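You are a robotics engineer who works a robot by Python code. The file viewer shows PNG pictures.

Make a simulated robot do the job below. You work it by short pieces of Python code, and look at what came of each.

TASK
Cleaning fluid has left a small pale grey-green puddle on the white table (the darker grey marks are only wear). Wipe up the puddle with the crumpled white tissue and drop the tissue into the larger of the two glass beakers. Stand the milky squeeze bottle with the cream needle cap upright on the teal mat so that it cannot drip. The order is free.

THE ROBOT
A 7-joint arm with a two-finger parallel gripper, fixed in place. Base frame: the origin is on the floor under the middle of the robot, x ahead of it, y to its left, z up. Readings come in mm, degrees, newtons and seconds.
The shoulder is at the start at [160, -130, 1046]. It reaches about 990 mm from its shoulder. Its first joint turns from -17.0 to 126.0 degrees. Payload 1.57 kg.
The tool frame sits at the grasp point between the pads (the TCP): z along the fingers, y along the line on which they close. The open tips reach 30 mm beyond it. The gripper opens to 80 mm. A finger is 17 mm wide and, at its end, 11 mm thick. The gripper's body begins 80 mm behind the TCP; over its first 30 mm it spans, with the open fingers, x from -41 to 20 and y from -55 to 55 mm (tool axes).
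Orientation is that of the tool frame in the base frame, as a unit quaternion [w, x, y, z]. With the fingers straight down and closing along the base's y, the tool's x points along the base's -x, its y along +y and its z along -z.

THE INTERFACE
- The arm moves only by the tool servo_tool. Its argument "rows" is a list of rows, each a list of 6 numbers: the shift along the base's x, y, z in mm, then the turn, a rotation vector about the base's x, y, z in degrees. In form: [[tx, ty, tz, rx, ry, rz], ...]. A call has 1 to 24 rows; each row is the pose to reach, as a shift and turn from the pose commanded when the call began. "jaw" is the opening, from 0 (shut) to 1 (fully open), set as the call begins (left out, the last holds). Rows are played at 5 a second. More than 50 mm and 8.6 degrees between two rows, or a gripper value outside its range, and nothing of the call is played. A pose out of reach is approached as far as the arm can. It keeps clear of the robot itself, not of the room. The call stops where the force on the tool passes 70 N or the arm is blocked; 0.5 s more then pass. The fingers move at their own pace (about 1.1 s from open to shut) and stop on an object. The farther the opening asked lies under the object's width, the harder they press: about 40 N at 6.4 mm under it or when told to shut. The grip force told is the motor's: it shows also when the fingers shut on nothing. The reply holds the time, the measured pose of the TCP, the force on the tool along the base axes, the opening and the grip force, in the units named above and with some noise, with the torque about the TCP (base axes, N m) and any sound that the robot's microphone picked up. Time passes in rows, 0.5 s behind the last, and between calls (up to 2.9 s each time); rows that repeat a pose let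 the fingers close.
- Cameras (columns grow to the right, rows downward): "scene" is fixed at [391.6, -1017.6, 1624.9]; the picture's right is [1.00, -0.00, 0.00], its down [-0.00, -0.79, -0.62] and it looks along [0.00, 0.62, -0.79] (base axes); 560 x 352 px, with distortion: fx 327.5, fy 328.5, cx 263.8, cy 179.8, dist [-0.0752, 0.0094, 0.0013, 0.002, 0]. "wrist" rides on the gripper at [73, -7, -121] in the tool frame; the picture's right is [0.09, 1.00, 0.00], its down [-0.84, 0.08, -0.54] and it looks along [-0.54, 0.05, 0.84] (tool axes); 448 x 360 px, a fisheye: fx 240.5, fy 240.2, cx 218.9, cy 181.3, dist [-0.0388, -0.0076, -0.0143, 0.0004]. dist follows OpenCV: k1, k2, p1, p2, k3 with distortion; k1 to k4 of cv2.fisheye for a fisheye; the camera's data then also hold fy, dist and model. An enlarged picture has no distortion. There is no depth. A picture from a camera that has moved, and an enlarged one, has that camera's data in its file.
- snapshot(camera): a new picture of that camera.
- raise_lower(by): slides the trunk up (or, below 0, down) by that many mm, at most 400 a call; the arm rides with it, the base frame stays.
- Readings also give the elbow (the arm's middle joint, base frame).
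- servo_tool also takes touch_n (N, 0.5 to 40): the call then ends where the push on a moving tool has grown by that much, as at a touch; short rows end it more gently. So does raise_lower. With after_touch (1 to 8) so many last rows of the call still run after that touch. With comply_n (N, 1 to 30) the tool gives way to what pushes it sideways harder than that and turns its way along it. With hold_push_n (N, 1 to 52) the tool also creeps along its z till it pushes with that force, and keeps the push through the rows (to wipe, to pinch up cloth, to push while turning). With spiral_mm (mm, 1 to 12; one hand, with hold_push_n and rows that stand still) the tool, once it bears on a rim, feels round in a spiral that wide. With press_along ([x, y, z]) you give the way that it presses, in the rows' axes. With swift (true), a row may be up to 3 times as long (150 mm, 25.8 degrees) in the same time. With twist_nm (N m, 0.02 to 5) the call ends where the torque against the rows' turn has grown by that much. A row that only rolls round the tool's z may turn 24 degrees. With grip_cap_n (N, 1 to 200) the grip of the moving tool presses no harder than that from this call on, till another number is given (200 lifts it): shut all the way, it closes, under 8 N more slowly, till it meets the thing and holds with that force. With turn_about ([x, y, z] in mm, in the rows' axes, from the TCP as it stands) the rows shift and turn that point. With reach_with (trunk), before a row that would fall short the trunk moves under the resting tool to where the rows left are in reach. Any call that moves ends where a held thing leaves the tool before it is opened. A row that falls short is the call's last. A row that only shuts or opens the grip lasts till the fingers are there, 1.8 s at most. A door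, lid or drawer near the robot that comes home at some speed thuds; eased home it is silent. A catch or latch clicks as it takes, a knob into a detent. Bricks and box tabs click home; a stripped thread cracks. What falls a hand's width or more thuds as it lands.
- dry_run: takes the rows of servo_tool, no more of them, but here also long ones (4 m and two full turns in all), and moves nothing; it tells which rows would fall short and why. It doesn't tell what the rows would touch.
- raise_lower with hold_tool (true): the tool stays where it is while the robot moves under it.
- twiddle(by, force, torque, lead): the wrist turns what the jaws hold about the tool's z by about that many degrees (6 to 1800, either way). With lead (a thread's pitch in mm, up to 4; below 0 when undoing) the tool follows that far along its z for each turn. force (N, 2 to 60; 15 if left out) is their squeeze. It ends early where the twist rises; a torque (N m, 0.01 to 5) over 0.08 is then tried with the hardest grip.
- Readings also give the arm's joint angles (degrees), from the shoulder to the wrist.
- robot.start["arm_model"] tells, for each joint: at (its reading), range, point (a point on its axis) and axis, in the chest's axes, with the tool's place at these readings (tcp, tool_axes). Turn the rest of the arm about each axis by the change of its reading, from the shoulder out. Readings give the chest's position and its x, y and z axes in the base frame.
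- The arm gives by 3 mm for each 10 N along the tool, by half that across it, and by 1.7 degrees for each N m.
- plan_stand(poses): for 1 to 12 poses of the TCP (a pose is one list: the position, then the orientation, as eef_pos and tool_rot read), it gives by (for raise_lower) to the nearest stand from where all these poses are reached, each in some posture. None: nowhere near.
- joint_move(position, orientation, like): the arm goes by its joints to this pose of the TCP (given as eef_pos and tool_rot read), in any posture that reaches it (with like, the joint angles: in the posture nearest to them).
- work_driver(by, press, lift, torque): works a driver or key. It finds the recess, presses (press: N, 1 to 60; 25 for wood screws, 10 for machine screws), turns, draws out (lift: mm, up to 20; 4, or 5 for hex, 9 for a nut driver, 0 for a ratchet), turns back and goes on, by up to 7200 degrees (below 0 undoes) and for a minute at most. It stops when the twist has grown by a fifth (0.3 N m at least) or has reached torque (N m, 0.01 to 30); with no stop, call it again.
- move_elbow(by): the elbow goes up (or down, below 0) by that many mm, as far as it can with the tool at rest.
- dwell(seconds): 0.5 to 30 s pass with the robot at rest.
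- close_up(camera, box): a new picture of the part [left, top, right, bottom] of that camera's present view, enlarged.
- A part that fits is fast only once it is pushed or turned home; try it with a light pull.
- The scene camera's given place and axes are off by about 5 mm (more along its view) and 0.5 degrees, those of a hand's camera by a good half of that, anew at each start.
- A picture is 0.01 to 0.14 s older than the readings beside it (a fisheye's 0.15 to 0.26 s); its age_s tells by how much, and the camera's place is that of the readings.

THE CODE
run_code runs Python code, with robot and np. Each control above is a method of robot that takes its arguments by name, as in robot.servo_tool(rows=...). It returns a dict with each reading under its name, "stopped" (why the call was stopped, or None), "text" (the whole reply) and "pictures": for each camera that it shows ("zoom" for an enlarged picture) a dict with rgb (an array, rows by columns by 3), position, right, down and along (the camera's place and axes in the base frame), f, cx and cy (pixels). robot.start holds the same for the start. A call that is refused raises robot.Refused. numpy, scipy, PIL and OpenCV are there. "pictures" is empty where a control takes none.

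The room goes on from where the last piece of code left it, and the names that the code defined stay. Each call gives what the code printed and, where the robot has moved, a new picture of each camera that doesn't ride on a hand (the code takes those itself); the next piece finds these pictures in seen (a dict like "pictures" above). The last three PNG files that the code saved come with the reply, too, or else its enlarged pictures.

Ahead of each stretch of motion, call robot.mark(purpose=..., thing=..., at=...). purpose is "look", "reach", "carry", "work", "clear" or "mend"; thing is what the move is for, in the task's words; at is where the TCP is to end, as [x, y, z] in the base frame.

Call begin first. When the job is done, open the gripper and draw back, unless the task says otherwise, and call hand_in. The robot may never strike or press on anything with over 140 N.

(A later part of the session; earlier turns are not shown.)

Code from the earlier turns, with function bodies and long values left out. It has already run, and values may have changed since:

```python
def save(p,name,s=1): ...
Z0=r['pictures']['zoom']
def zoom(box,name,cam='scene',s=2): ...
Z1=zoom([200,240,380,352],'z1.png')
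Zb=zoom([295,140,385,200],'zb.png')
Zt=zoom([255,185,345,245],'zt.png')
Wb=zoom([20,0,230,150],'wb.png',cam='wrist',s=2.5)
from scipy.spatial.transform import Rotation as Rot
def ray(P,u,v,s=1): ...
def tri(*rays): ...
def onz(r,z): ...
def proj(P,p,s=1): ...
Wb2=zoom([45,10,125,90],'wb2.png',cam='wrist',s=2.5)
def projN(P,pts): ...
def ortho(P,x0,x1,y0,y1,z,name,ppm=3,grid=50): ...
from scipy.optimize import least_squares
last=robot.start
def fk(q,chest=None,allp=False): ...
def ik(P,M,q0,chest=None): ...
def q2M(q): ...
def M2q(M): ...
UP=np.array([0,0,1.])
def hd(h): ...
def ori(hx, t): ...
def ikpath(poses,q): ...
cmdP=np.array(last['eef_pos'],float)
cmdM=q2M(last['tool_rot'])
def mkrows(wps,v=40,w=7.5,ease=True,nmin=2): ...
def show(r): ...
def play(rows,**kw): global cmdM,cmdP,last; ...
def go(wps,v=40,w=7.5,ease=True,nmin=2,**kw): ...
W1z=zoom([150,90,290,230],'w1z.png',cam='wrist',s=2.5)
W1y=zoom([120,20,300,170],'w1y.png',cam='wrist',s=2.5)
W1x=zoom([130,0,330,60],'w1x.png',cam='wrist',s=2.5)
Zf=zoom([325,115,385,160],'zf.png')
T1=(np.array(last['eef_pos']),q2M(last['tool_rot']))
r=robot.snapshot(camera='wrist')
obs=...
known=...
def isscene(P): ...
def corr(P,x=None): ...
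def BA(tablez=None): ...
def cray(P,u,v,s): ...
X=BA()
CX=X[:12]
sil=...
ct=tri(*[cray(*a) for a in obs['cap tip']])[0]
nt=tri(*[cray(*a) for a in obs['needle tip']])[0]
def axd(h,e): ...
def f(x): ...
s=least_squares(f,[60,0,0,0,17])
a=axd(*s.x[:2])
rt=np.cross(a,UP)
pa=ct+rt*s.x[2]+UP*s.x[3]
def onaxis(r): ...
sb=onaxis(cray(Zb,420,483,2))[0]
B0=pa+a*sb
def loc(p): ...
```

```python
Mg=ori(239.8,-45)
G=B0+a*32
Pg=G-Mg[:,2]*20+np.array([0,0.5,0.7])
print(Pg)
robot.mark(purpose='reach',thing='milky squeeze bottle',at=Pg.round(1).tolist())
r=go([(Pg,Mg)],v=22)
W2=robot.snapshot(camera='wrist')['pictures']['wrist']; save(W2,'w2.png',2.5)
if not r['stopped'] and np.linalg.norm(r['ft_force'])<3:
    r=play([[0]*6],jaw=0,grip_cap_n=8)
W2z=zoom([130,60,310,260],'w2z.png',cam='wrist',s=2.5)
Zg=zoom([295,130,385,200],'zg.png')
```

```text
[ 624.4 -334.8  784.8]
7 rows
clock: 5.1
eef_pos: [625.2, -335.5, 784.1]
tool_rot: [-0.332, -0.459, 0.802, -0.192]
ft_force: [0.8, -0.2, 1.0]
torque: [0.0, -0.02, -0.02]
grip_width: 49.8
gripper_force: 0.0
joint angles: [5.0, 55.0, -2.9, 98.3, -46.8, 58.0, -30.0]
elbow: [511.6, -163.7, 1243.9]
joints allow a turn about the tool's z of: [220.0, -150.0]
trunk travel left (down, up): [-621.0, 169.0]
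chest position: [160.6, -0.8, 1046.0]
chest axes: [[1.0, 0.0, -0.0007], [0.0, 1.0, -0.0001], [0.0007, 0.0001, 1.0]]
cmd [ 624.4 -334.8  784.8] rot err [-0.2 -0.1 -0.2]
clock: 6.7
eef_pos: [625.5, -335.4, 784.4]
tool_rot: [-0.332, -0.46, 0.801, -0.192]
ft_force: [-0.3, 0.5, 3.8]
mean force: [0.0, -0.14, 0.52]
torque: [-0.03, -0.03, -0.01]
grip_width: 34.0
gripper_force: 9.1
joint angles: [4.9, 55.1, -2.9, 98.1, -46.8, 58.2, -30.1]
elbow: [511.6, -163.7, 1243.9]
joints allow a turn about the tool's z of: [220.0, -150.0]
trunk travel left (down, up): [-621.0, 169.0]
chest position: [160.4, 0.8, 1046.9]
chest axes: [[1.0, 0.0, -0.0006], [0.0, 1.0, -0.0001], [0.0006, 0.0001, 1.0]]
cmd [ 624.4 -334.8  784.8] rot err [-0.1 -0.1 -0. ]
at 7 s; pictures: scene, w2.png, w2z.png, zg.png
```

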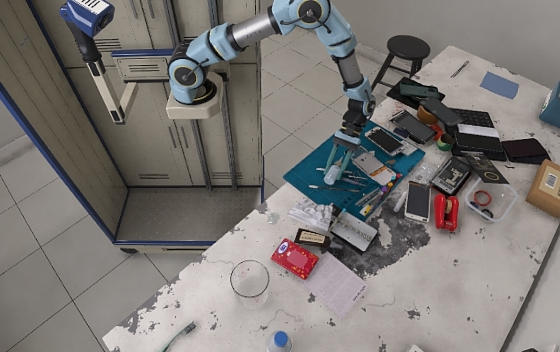

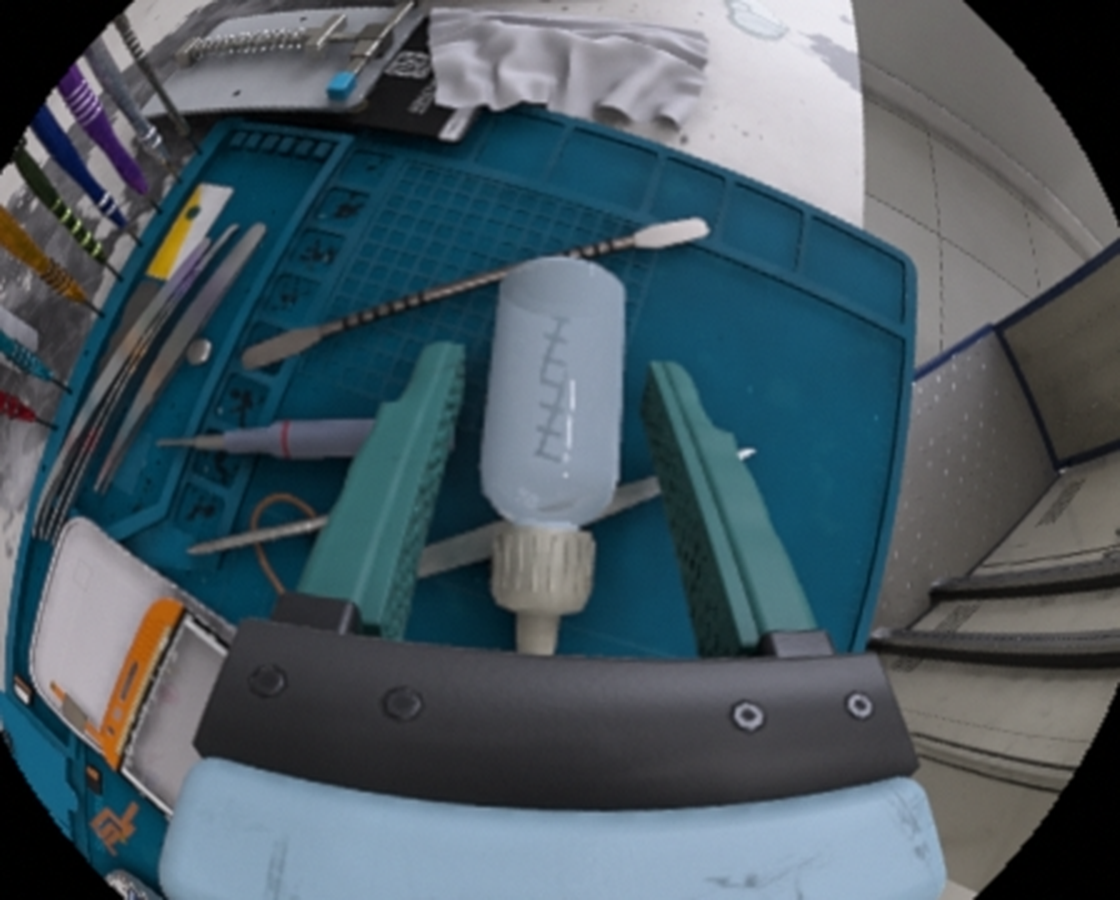

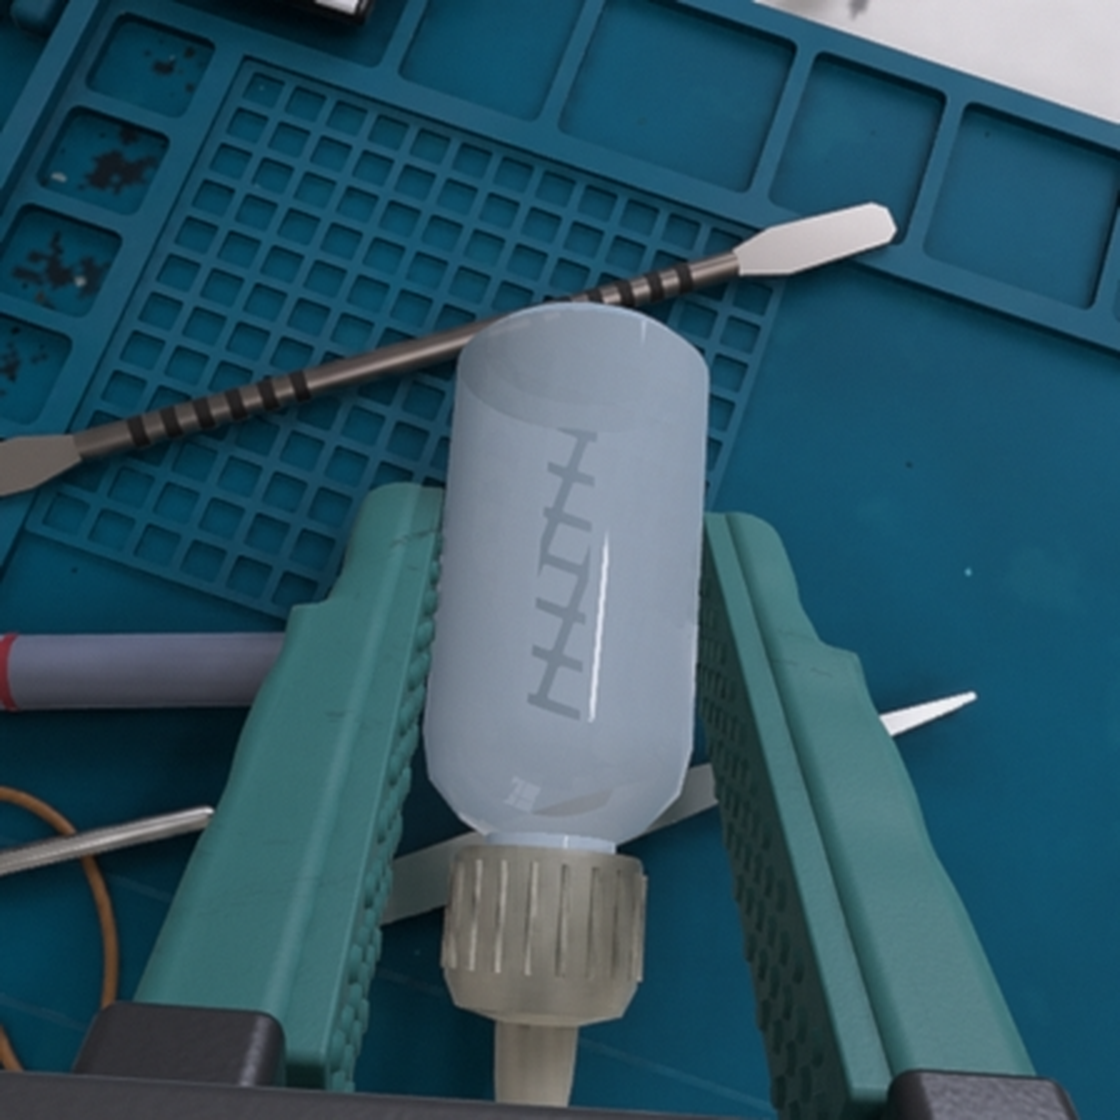

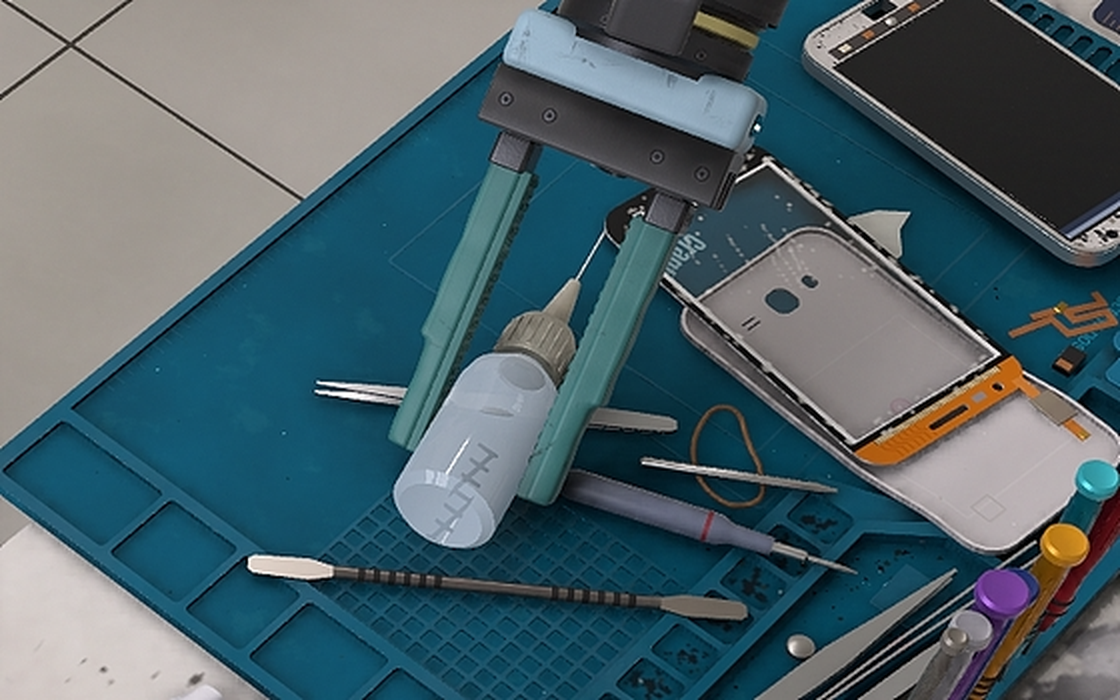

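```python
Tg=(np.array(last['eef_pos']),q2M(last['tool_rot']))
Bt=Tg[1].T@(B0-Tg[0]); at=Tg[1].T@a; print(Bt,np.round(at,3).tolist())
Mp=ori(239.8,45)
ax=Mp@at; rv=np.cross(ax,UP); Mp=Rot.from_rotvec(rv).as_matrix()@Mp; print(np.degrees(rv))
Bp=np.array([630,-268,752.2]); Pp=Bp-Mp@Bt; print(Pp)
wps=[(cmdP+[0,0,30],ori(239.8,-41)),((cmdP+Pp)/2+[0,0,60],ori(239.8,0)),(Pp+[0,0,32],ori(239.8,41)),(Pp+[0,0,12],Mp)]
rows=mkrows(wps,v=25,w=7); print(rows)
d=robot.dry_run(rows=rows.tolist()); print(d['text'])
if d.get('every row is in reach') is not None and 'every row is in reach' in d['text']:
    robot.mark(purpose='carry',thing='milky squeeze bottle',at=Pp.round(1).tolist())
    r=play(rows)
    W3=robot.snapshot(camera='wrist')['pictures']['wrist']; save(W3,'w3.png',2.5)
    W3z=zoom([130,60,310,260],'w3z.png',cam='wrist',s=2.5)
    Zg=zoom([270,110,400,210],'zg.png')
```

```text
[22.5  1.  43.4] [-0.701, -0.0, -0.713]
[-0.4  0.2  0. ]
[ 623.6 -280.9  798.9]
[[  0.    0.    9.5   0.8  -0.5  -0. ]
 [  0.    0.   28.6   3.1  -1.8  -0. ]
 [ -0.    2.   42.9   8.9  -5.2  -0. ]
 [ -0.1   6.1  51.7  14.6  -8.5  -0. ]
 [ -0.2  11.   58.   20.4 -11.9  -0. ]
 [ -0.2  16.1  62.6  26.2 -15.2  -0. ]
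 [ -0.3  21.2  65.7  32.  -18.6  -0. ]
 [ -0.4  26.1  67.   37.7 -22.   -0. ]
 [ -0.5  30.8  66.8  43.5 -25.3  -0. ]
 [ -0.5  36.   65.7  49.3 -28.7  -0. ]
 [ -0.6  41.3  63.6  55.1 -32.   -0. ]
 [ -0.7  46.5  60.5  60.9 -35.4  -0. ]
 [ -0.8  50.8  56.   66.6 -38.8  -0. ]
 [ -0.8  53.7  49.2  72.4 -42.1  -0. ]
 [ -0.8  53.9  35.7  76.2 -44.4   0. ]
 [ -0.8  53.9  26.2  77.4 -45.1   0. ]]
every row is in reach
clock: 10.3
eef_pos: [622.2, -281.7, 811.3]
tool_rot: [0.33, -0.46, 0.803, 0.189]
ft_force: [-0.1, 0.4, -0.7]
torque: [0.01, 0.01, 0.04]
grip_width: 34.0
gripper_force: 8.8
joint angles: [76.6, 63.5, 52.9, 113.5, -4.4, 27.1, -97.1]
elbow: [278.0, -485.5, 1203.1]
joints allow a turn about the tool's z of: [330.0, -130.0]
trunk travel left (down, up): [-621.0, 169.0]
chest position: [159.2, -0.4, 1045.1]
chest axes: [[1.0, 0.0, -0.0004], [0.0, 1.0, 0.0005], [0.0004, -0.0005, 1.0]]
cmd [ 623.6 -280.9  810.9] rot err [ 0.1 -0.1 -0.2]
at 10 s; pictures: scene, w3.png, w3z.png, zg.png
```

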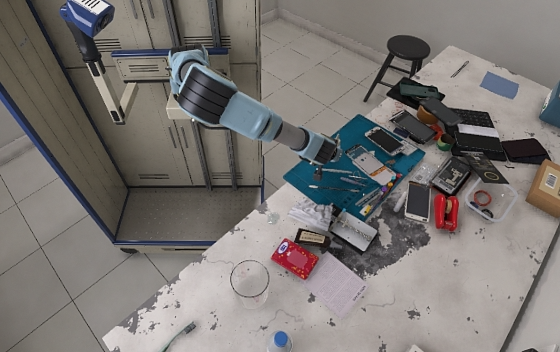

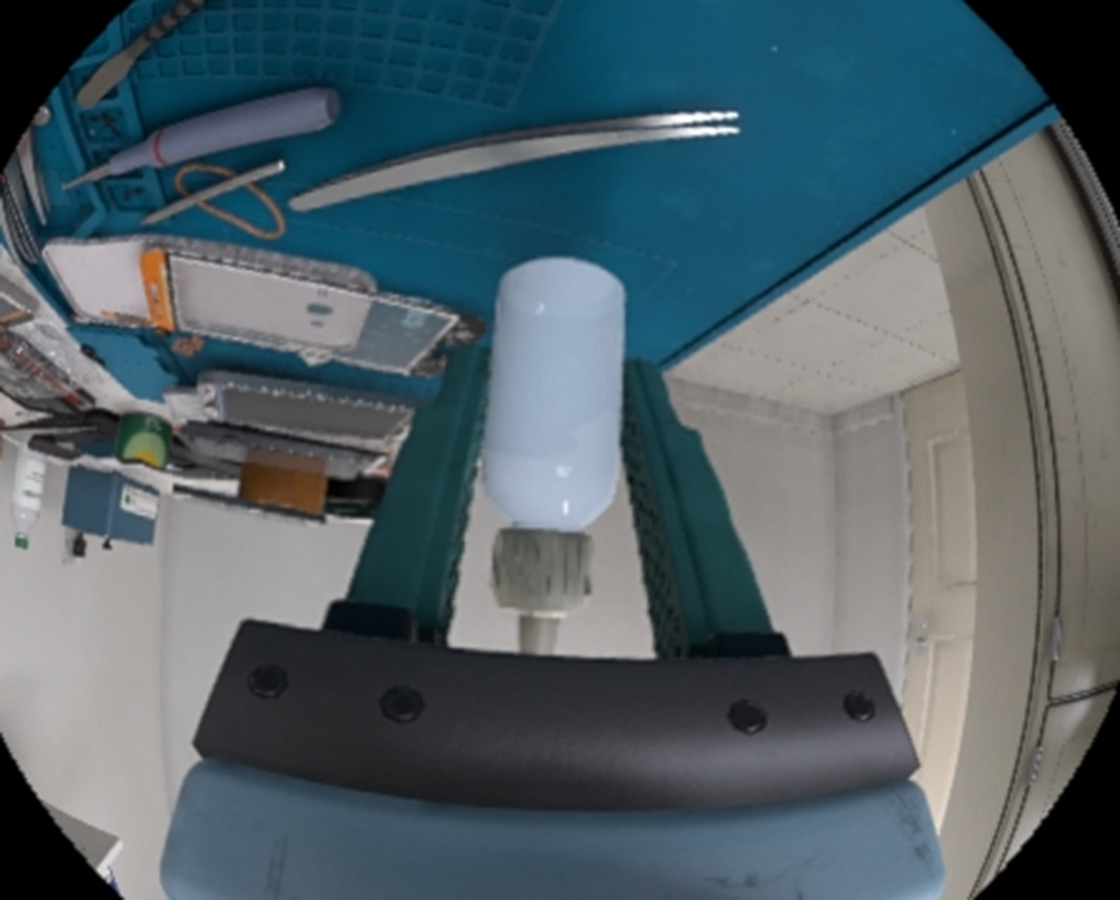

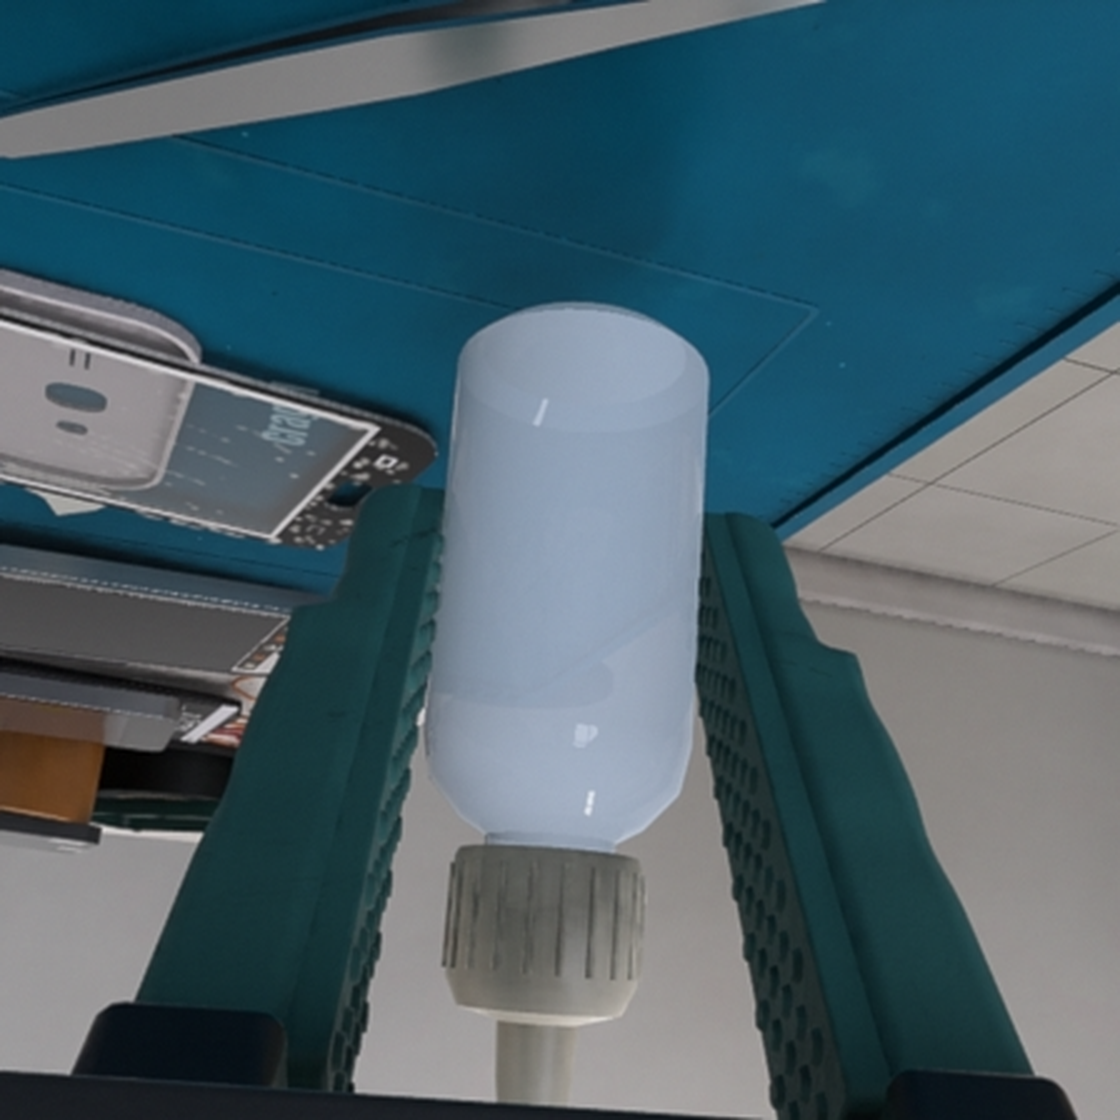

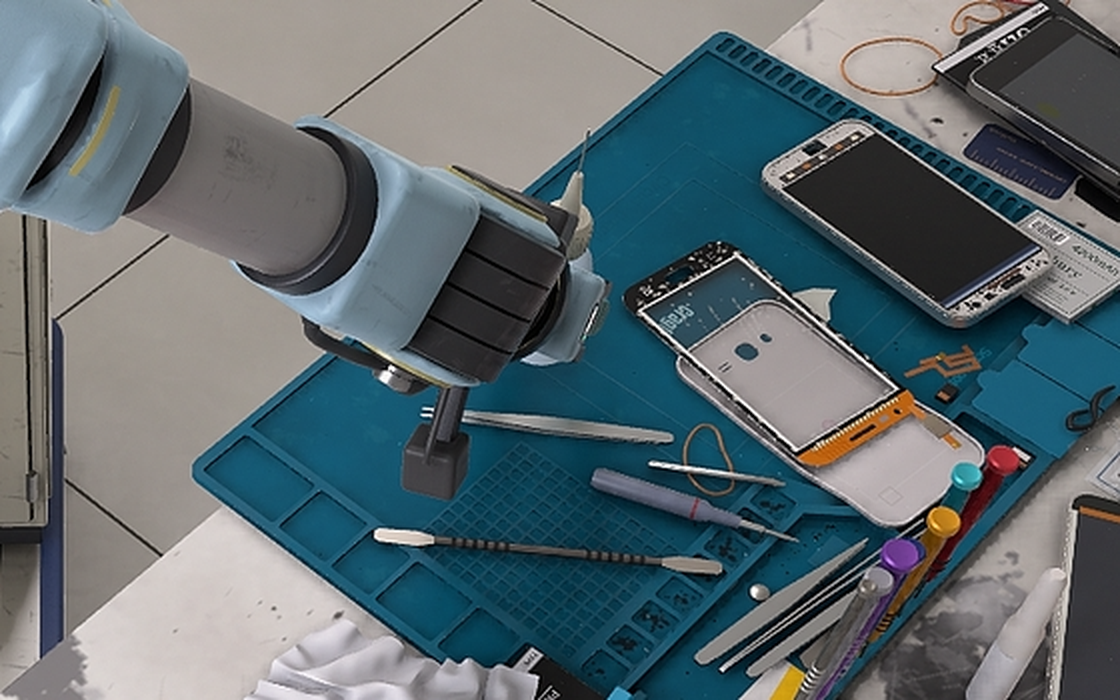

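```python
Wfar=zoom([0,150,90,240],'wfar.png',cam='wrist',s=2.5)
r=play([[0,0,-z,0,0,0] for z in (4,8,10.5,12,13,14,15,16,17)],touch_n=2.0)
W4z=zoom([130,60,310,260],'w4z.png',cam='wrist',s=2.5)
```

```text
clock: 11.8
eef_pos: [622.9, -280.6, 800.8]
tool_rot: [0.329, -0.46, 0.802, 0.189]
ft_force: [-0.7, 0.8, 1.3]
torque: [0.07, -0.02, 0.03]
grip_width: 34.0
gripper_force: 9.0
joint angles: [76.1, 64.7, 52.1, 113.0, -4.9, 26.5, -97.3]
elbow: [281.9, -484.2, 1195.8]
joints allow a turn about the tool's z of: [330.0, -130.0]
trunk travel left (down, up): [-621.0, 169.0]
chest position: [159.1, -0.3, 1045.1]
chest axes: [[1.0, 0.0, -0.0004], [0.0, 1.0, 0.0004], [0.0004, -0.0004, 1.0]]
stopped in row 5: the force on the tool changed by as much as was asked; the commanded pose now lies on the row's line, as far along as the tool got
cmd [ 622.9 -280.6  800.8] rot err [0. 0. 0.]
at 12 s; pictures: scene, wfar.png, w4z.png
```

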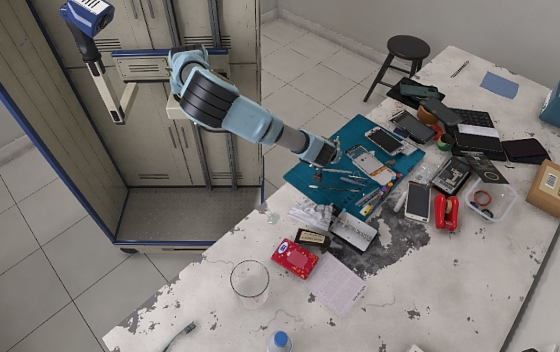

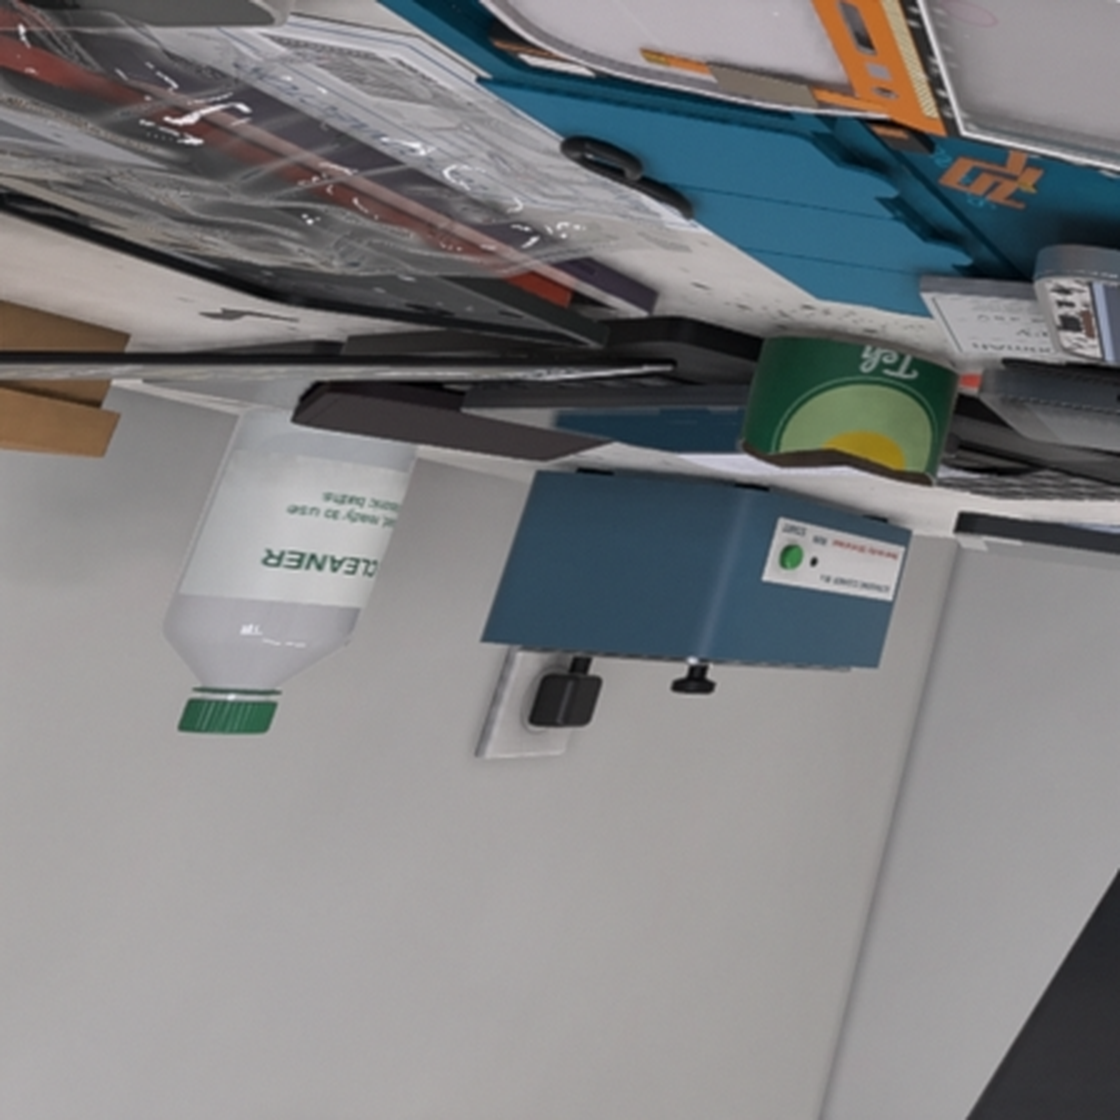

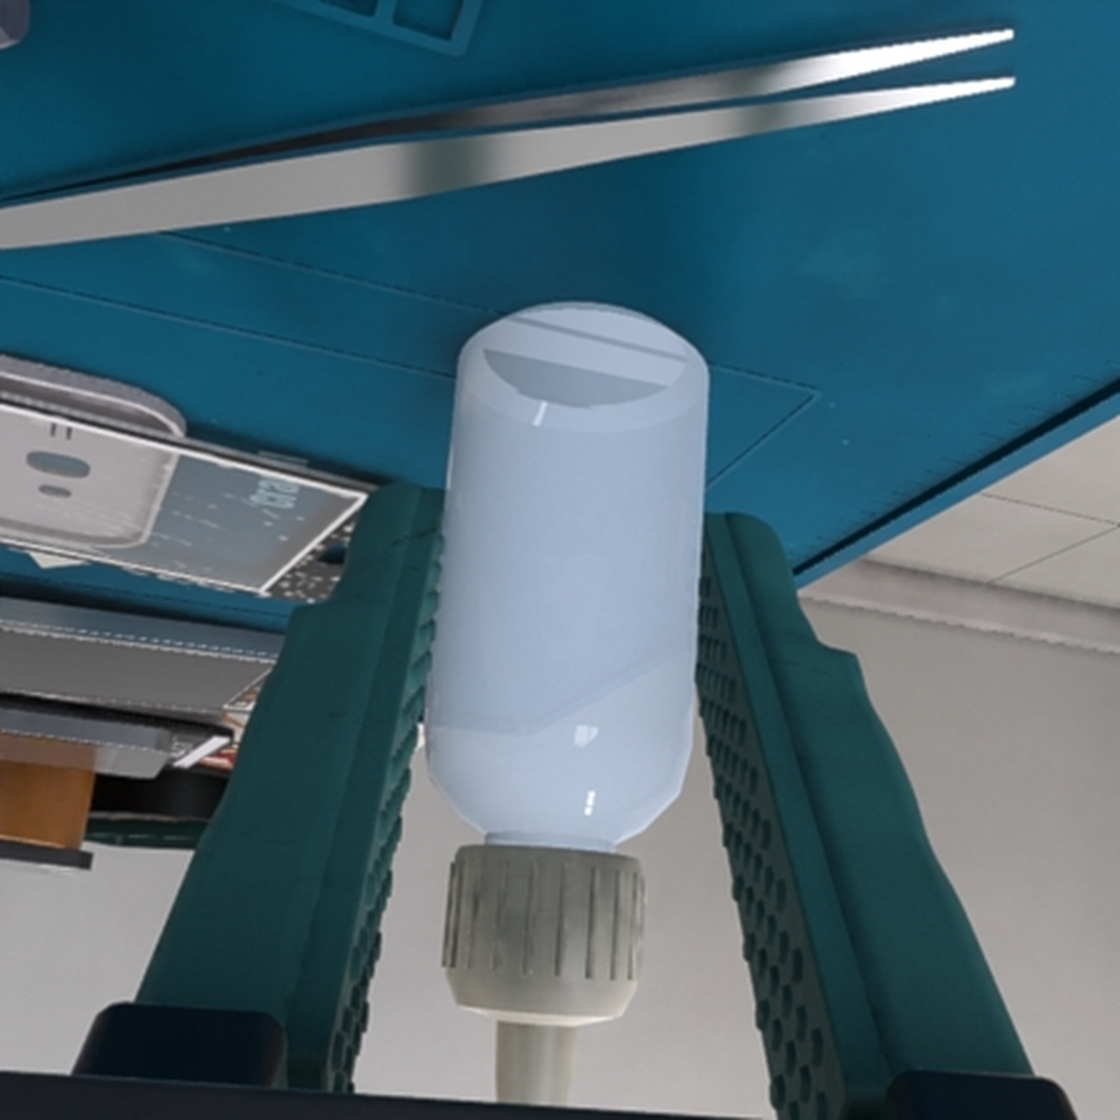

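```python
Pc=cmdP-cmdM[:,2]*70
robot.mark(purpose='clear',thing='milky squeeze bottle',at=Pc.round(1).tolist())
r=play([[0]*6],jaw=0.6)
r=go([(Pc,cmdM)],v=25)
Mt=ori(243,0); Pt=np.array([527,-482,850.])
robot.mark(purpose='reach',thing='crumpled white tissue',at=[527,-482,782])
r=go([(Pt,Mt)],v=35)
W5=robot.snapshot(camera='wrist')['pictures']['wrist']; save(W5,'w5.png',2.5)
W5z=zoom([110,10,330,200],'w5z.png',cam='wrist',s=2.5)
Zg=zoom([250,110,400,230],'zg.png')
```

```text
clock: 12.3
eef_pos: [623.3, -281.0, 801.0]
tool_rot: [0.329, -0.459, 0.803, 0.189]
ft_force: [0.8, -0.6, 0.7]
mean force: [-0.17, -0.18, 0.33]
torque: [0.02, 0.02, 0.02]
grip_width: 48.4
gripper_force: 0.1
joint angles: [76.1, 64.7, 52.2, 112.9, -4.9, 26.6, -97.3]
elbow: [281.9, -484.2, 1195.8]
joints allow a turn about the tool's z of: [330.0, -130.0]
trunk travel left (down, up): [-621.0, 169.0]
chest position: [159.2, -0.3, 1045.0]
chest axes: [[1.0, 0.0, -0.0004], [0.0, 1.0, 0.0004], [0.0004, -0.0004, 1.0]]
cmd [ 622.9 -280.6  800.8] rot err [ 0.   0.1 -0.1]
5 rows
clock: 13.7
eef_pos: [598.8, -325.2, 851.5]
tool_rot: [0.328, -0.461, 0.803, 0.189]
ft_force: [0.4, -0.5, 0.0]
torque: [0.02, 0.04, -0.03]
grip_width: 48.4
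gripper_force: 0.1
joint angles: [83.5, 59.7, 56.0, 112.5, -3.9, 35.2, -98.1]
elbow: [230.9, -482.3, 1229.7]
joints allow a turn about the tool's z of: [330.0, -120.0]
trunk travel left (down, up): [-621.0, 169.0]
chest position: [159.1, -0.3, 1045.0]
chest axes: [[1.0, 0.0001, -0.0004], [-0.0001, 1.0, 0.0004], [0.0004, -0.0004, 1.0]]
cmd [ 598.1 -323.1  850.6] rot err [-0.1  0.1  0.1]
8 rows
clock: 15.9
eef_pos: [526.9, -483.7, 848.4]
tool_rot: [0.001, -0.524, 0.852, 0.002]
ft_force: [0.1, 0.0, 0.1]
torque: [0.01, 0.0, 0.0]
grip_width: 48.4
gripper_force: 0.0
joint angles: [65.0, 40.2, 27.9, 108.1, -28.6, 38.8, -83.1]
elbow: [297.2, -380.3, 1332.8]
joints allow a turn about the tool's z of: [330.0, -120.0]
trunk travel left (down, up): [-621.0, 169.0]
chest position: [159.1, -0.3, 1045.1]
chest axes: [[1.0, 0.0, -0.0004], [0.0, 1.0, 0.0004], [0.0004, -0.0004, 1.0]]
cmd [ 527. -482.  850.] rot err [0.3 0.  0.2]
at 16 s; pictures: scene, w5.png, w5z.png, zg.png
```

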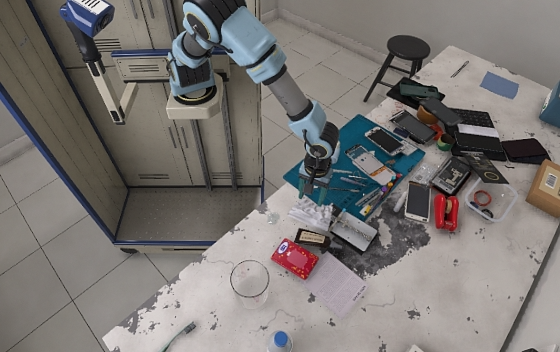

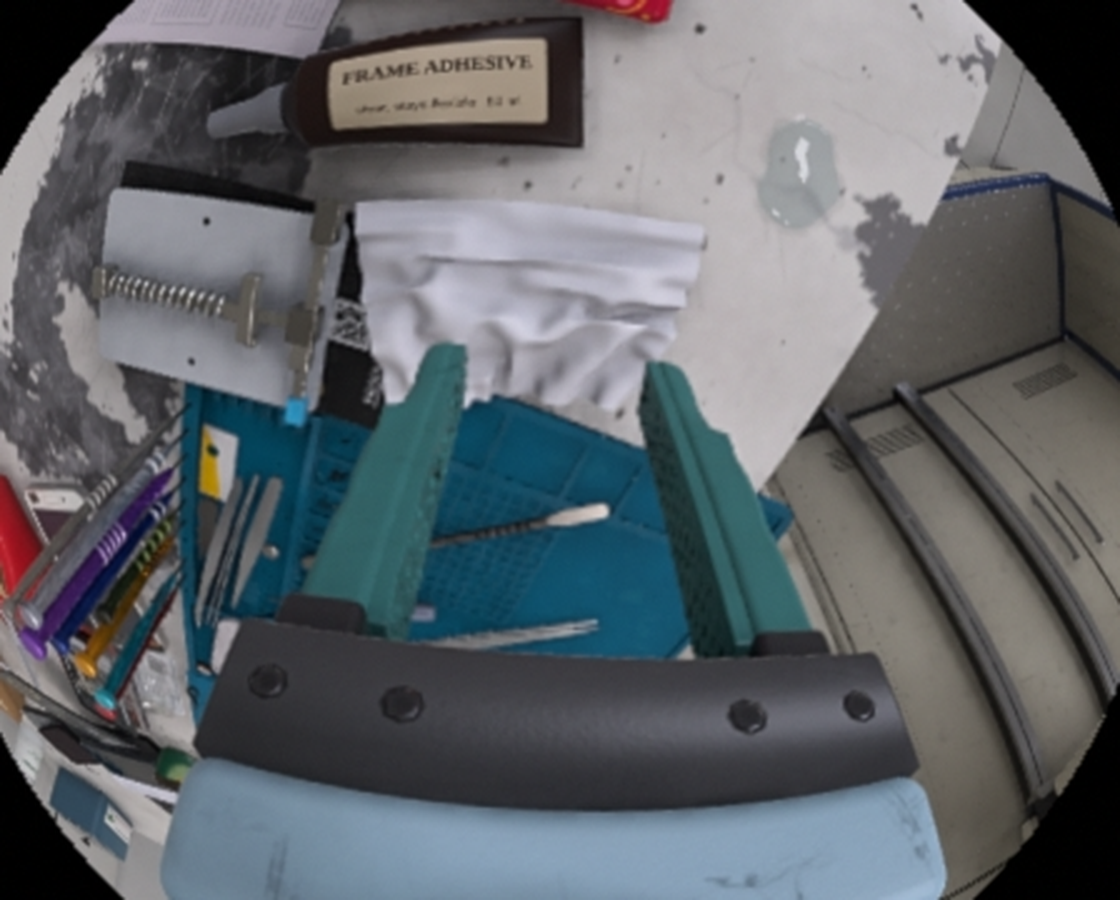

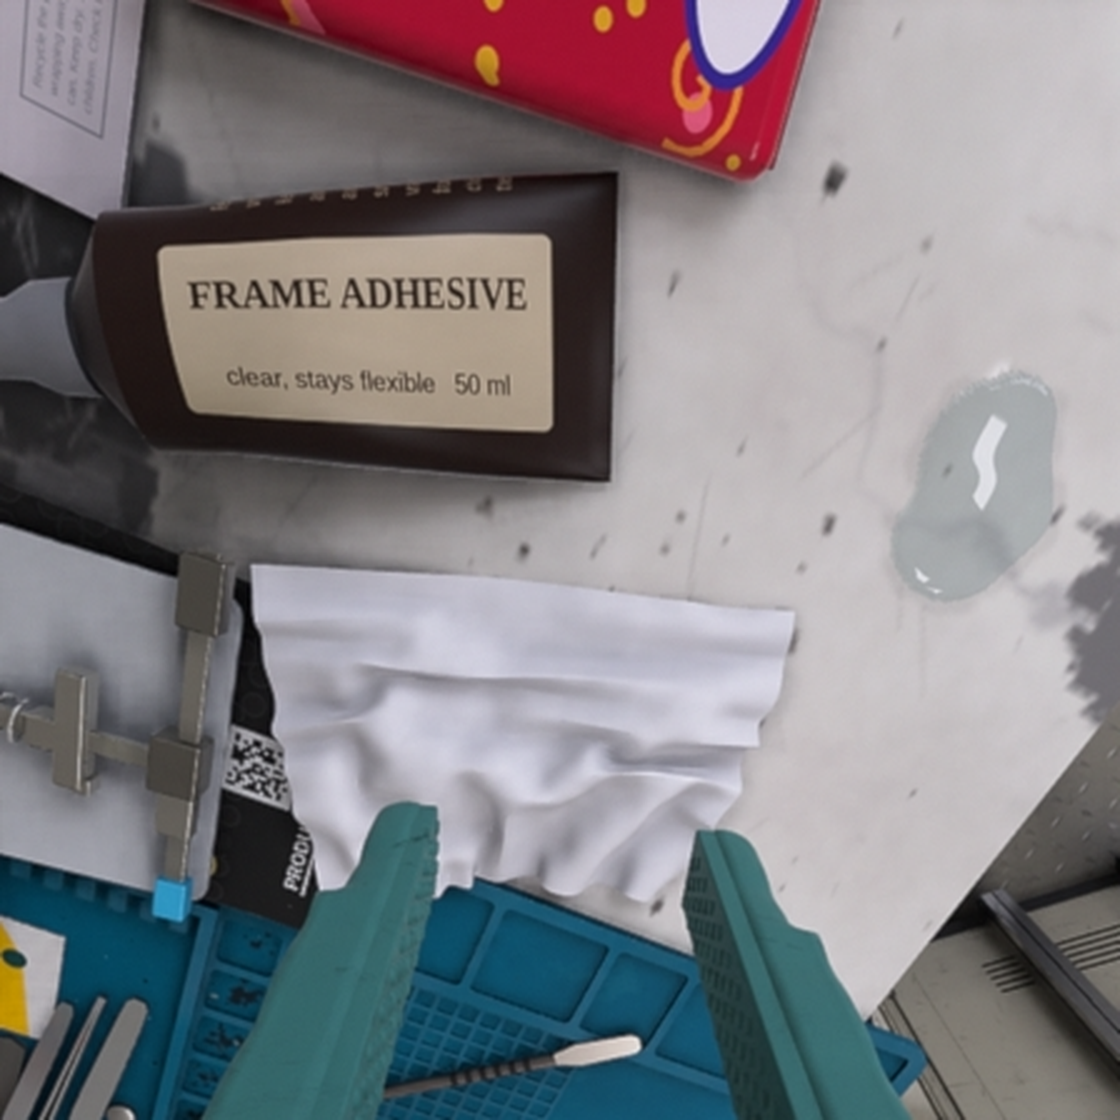

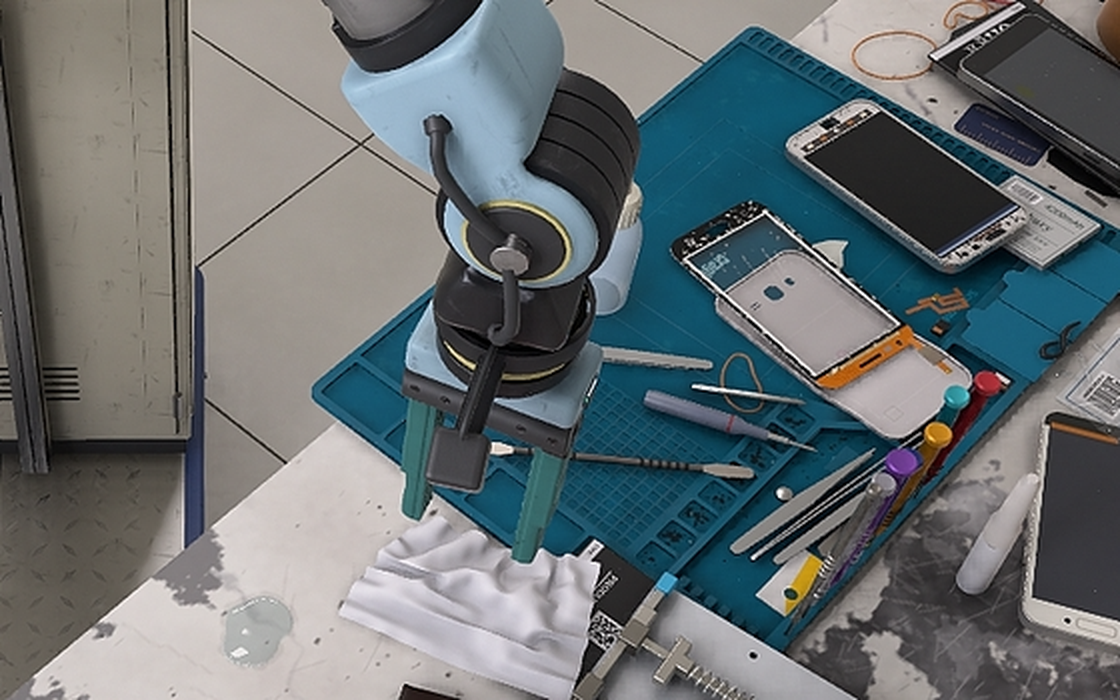

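```python
obs['t spot'].append((W5z,835,179,2.5)); obs['t spot2'].append((W5z,829,524,2.5)); obs['t puddle spot'].append((W5z,947,470,2.5)); obs['t spot3'].append((W5z,657,907,2.5))
obs['tissue corner'].append((W5z,794,612,2.5)); obs['tissue corner2'].append((W5z,251,564,2.5))
obs['t spot5']=[(Zt,634,478,2),(W5z,524,551,2.5)]
X=BA(); CX=X[:12]
for k in obs:
    if k.startswith('t'): print(k,*tri(*[cray(*a_) for a_ in obs[k]]))
ortho(corr(W5z),350,700,-640,-390,752,'o1.png',ppm=3.6,grid=20)
ortho(corr(W1x),350,700,-640,-390,752,'o2.png',ppm=3.6,grid=20)
Wq=zoom([0,270,70,350],'wq.png',cam='wrist',s=2)
```

```text
cost 28.003033383651943 [-0.04, 0.79, -4.64, -0.79, -0.32, 0.12, -0.06, 1.41, -0.94, 0.12, -0.14, -0.24, 748.34]
sd table 0.6724950374388036
tw1 [ 567.5 -309.3  753.5] [0.5 0.5 0.9]
tissue corner [ 461.8 -492.4  749.1] [0.5 0.3 0.7 0.4]
tissue corner2 [ 578.  -550.5  753.9] [0.2 0.3 0.4]
t spot [ 436.5 -567.8  748.3] [0.3 0.3 0.6 0.1]
t spot2 [ 449.9 -508.5  748.5] [0.4 0.1 0.6 0.2]
t puddle spot [ 422.8 -509.7  749. ] [0.3 0.1 0.2]
t spot3 [ 518.1 -426.2  748.6] [0.2 0.2 0.4 0.3]
t spot6 [ 342.7 -665.4  746.2] [1.1 1.1]
t spot5 [ 518.  -529.1  747.6] [0. 0.]
at 16 s; pictures: o1.png, o2.png, wq.png
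```

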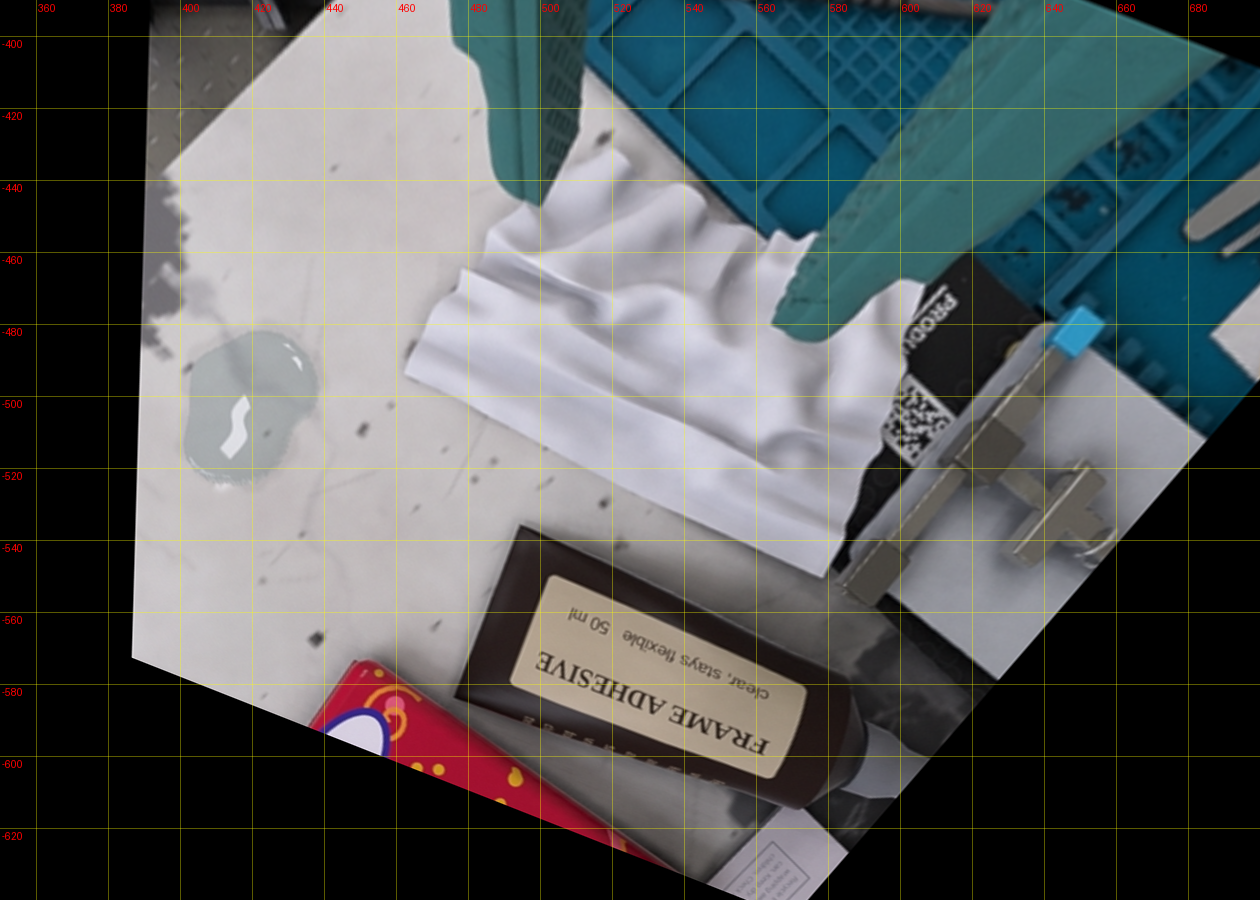

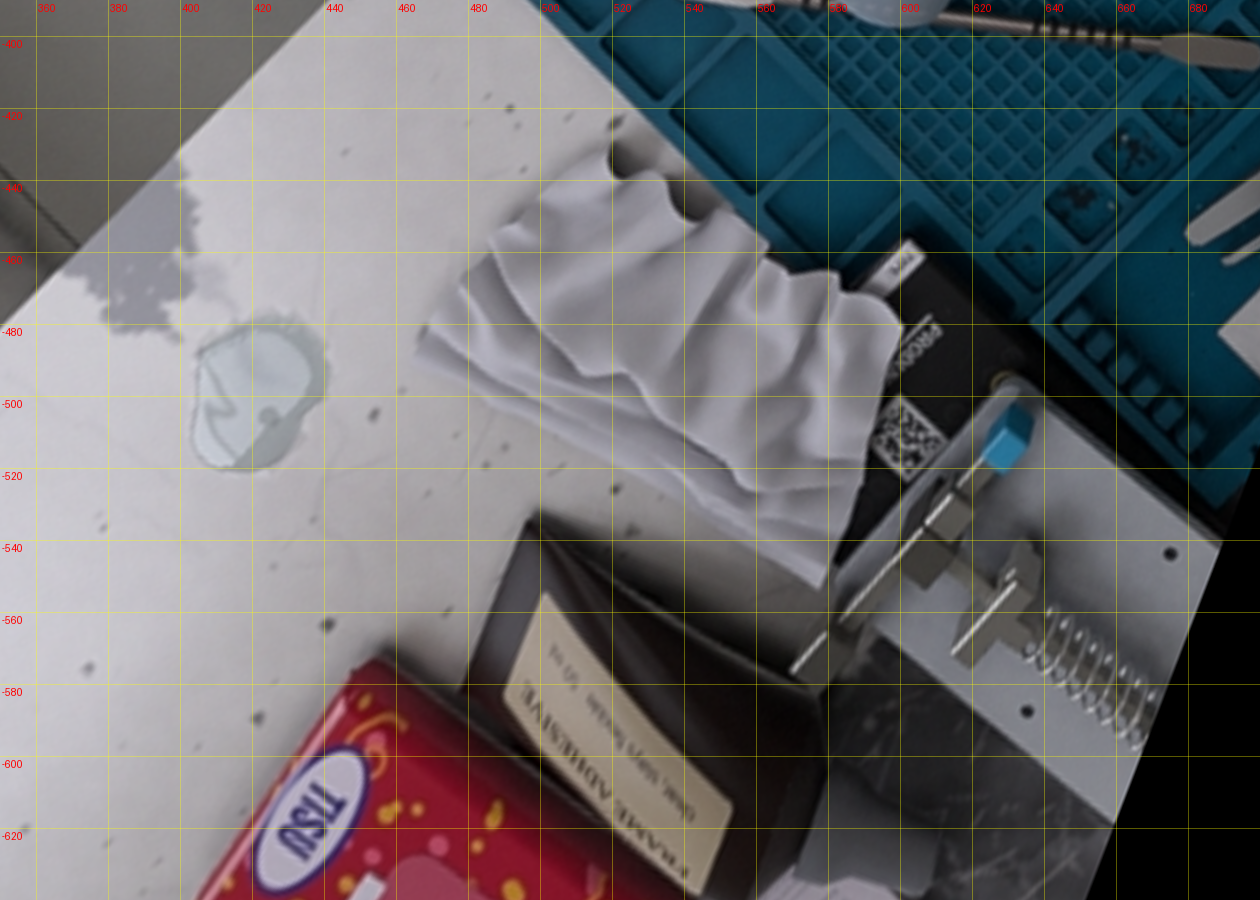

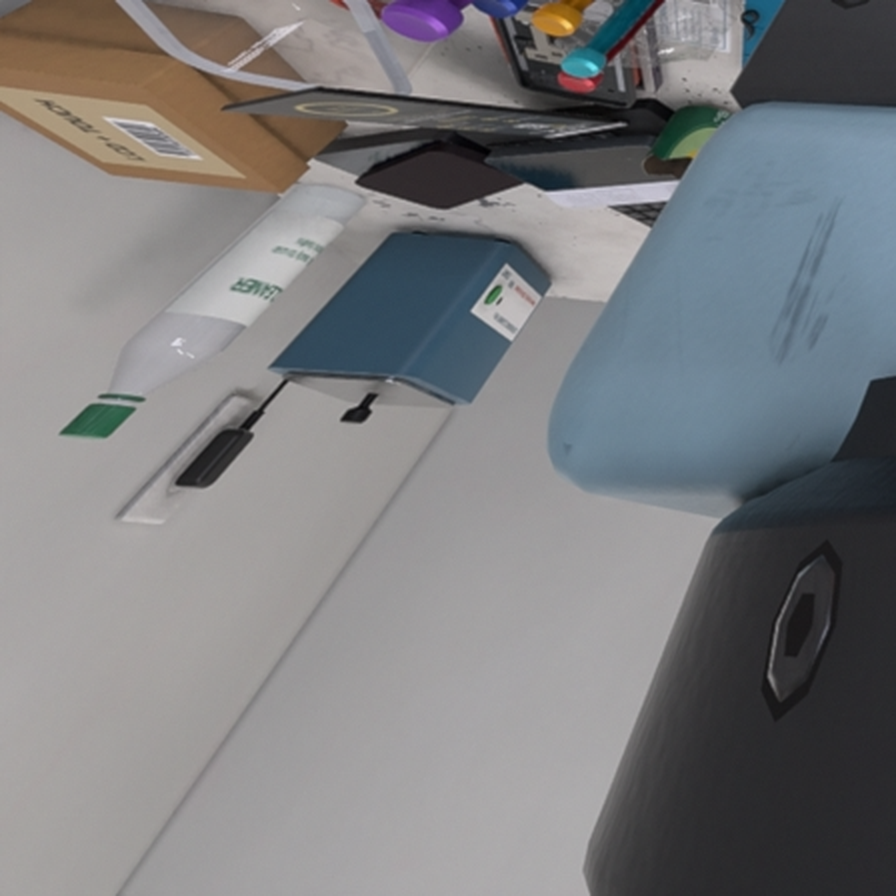

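```python
r=play([[0,1,-z,0,0,0] for z in (15,35,48)])
r=play([[0,0,-z,0,0,0] for z in (5,10,14,17,19,21,23,25,26)],touch_n=3.5)
W6z=zoom([110,30,330,230],'w6z.png',cam='wrist',s=2.5)
Zg=zoom([255,175,355,245],'zg.png')
```

```text
clock: 16.8
eef_pos: [525.9, -481.6, 801.1]
tool_rot: [-0.001, -0.524, 0.852, -0.002]
ft_force: [0.5, -0.6, 0.1]
torque: [0.02, -0.02, 0.0]
grip_width: 48.4
gripper_force: 0.1
joint angles: [62.1, 44.7, 24.0, 108.9, -32.0, 33.1, -80.0]
elbow: [316.3, -397.6, 1308.1]
joints allow a turn about the tool's z of: [330.0, -120.0]
trunk travel left (down, up): [-621.0, 169.0]
chest position: [159.1, -0.3, 1045.1]
chest axes: [[1.0, 0.0, -0.0004], [0.0, 1.0, 0.0004], [0.0004, -0.0004, 1.0]]
cmd [ 527. -481.  802.] rot err [-0.3 -0.   0.2]
clock: 18.4
eef_pos: [526.5, -482.3, 785.6]
tool_rot: [-0.001, -0.524, 0.852, -0.002]
ft_force: [-0.3, 0.1, 1.7]
torque: [0.0, -0.04, 0.0]
grip_width: 48.4
gripper_force: 0.0
joint angles: [61.2, 46.3, 22.9, 108.6, -32.9, 31.5, -79.2]
elbow: [327.2, -397.2, 1299.1]
joints allow a turn about the tool's z of: [330.0, -120.0]
trunk travel left (down, up): [-621.0, 169.0]
chest position: [159.1, -0.3, 1045.0]
chest axes: [[1.0, 0.0, -0.0004], [0.0, 1.0, 0.0004], [0.0004, -0.0004, 1.0]]
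stopped in row 6: the force on the tool changed by as much as was asked; the commanded pose now lies on the row's line, as far along as the tool got
cmd [ 526.5 -482.3  785.6] rot err [0. 0. 0.]
at 18 s; pictures: scene, w6z.png, zg.png
```

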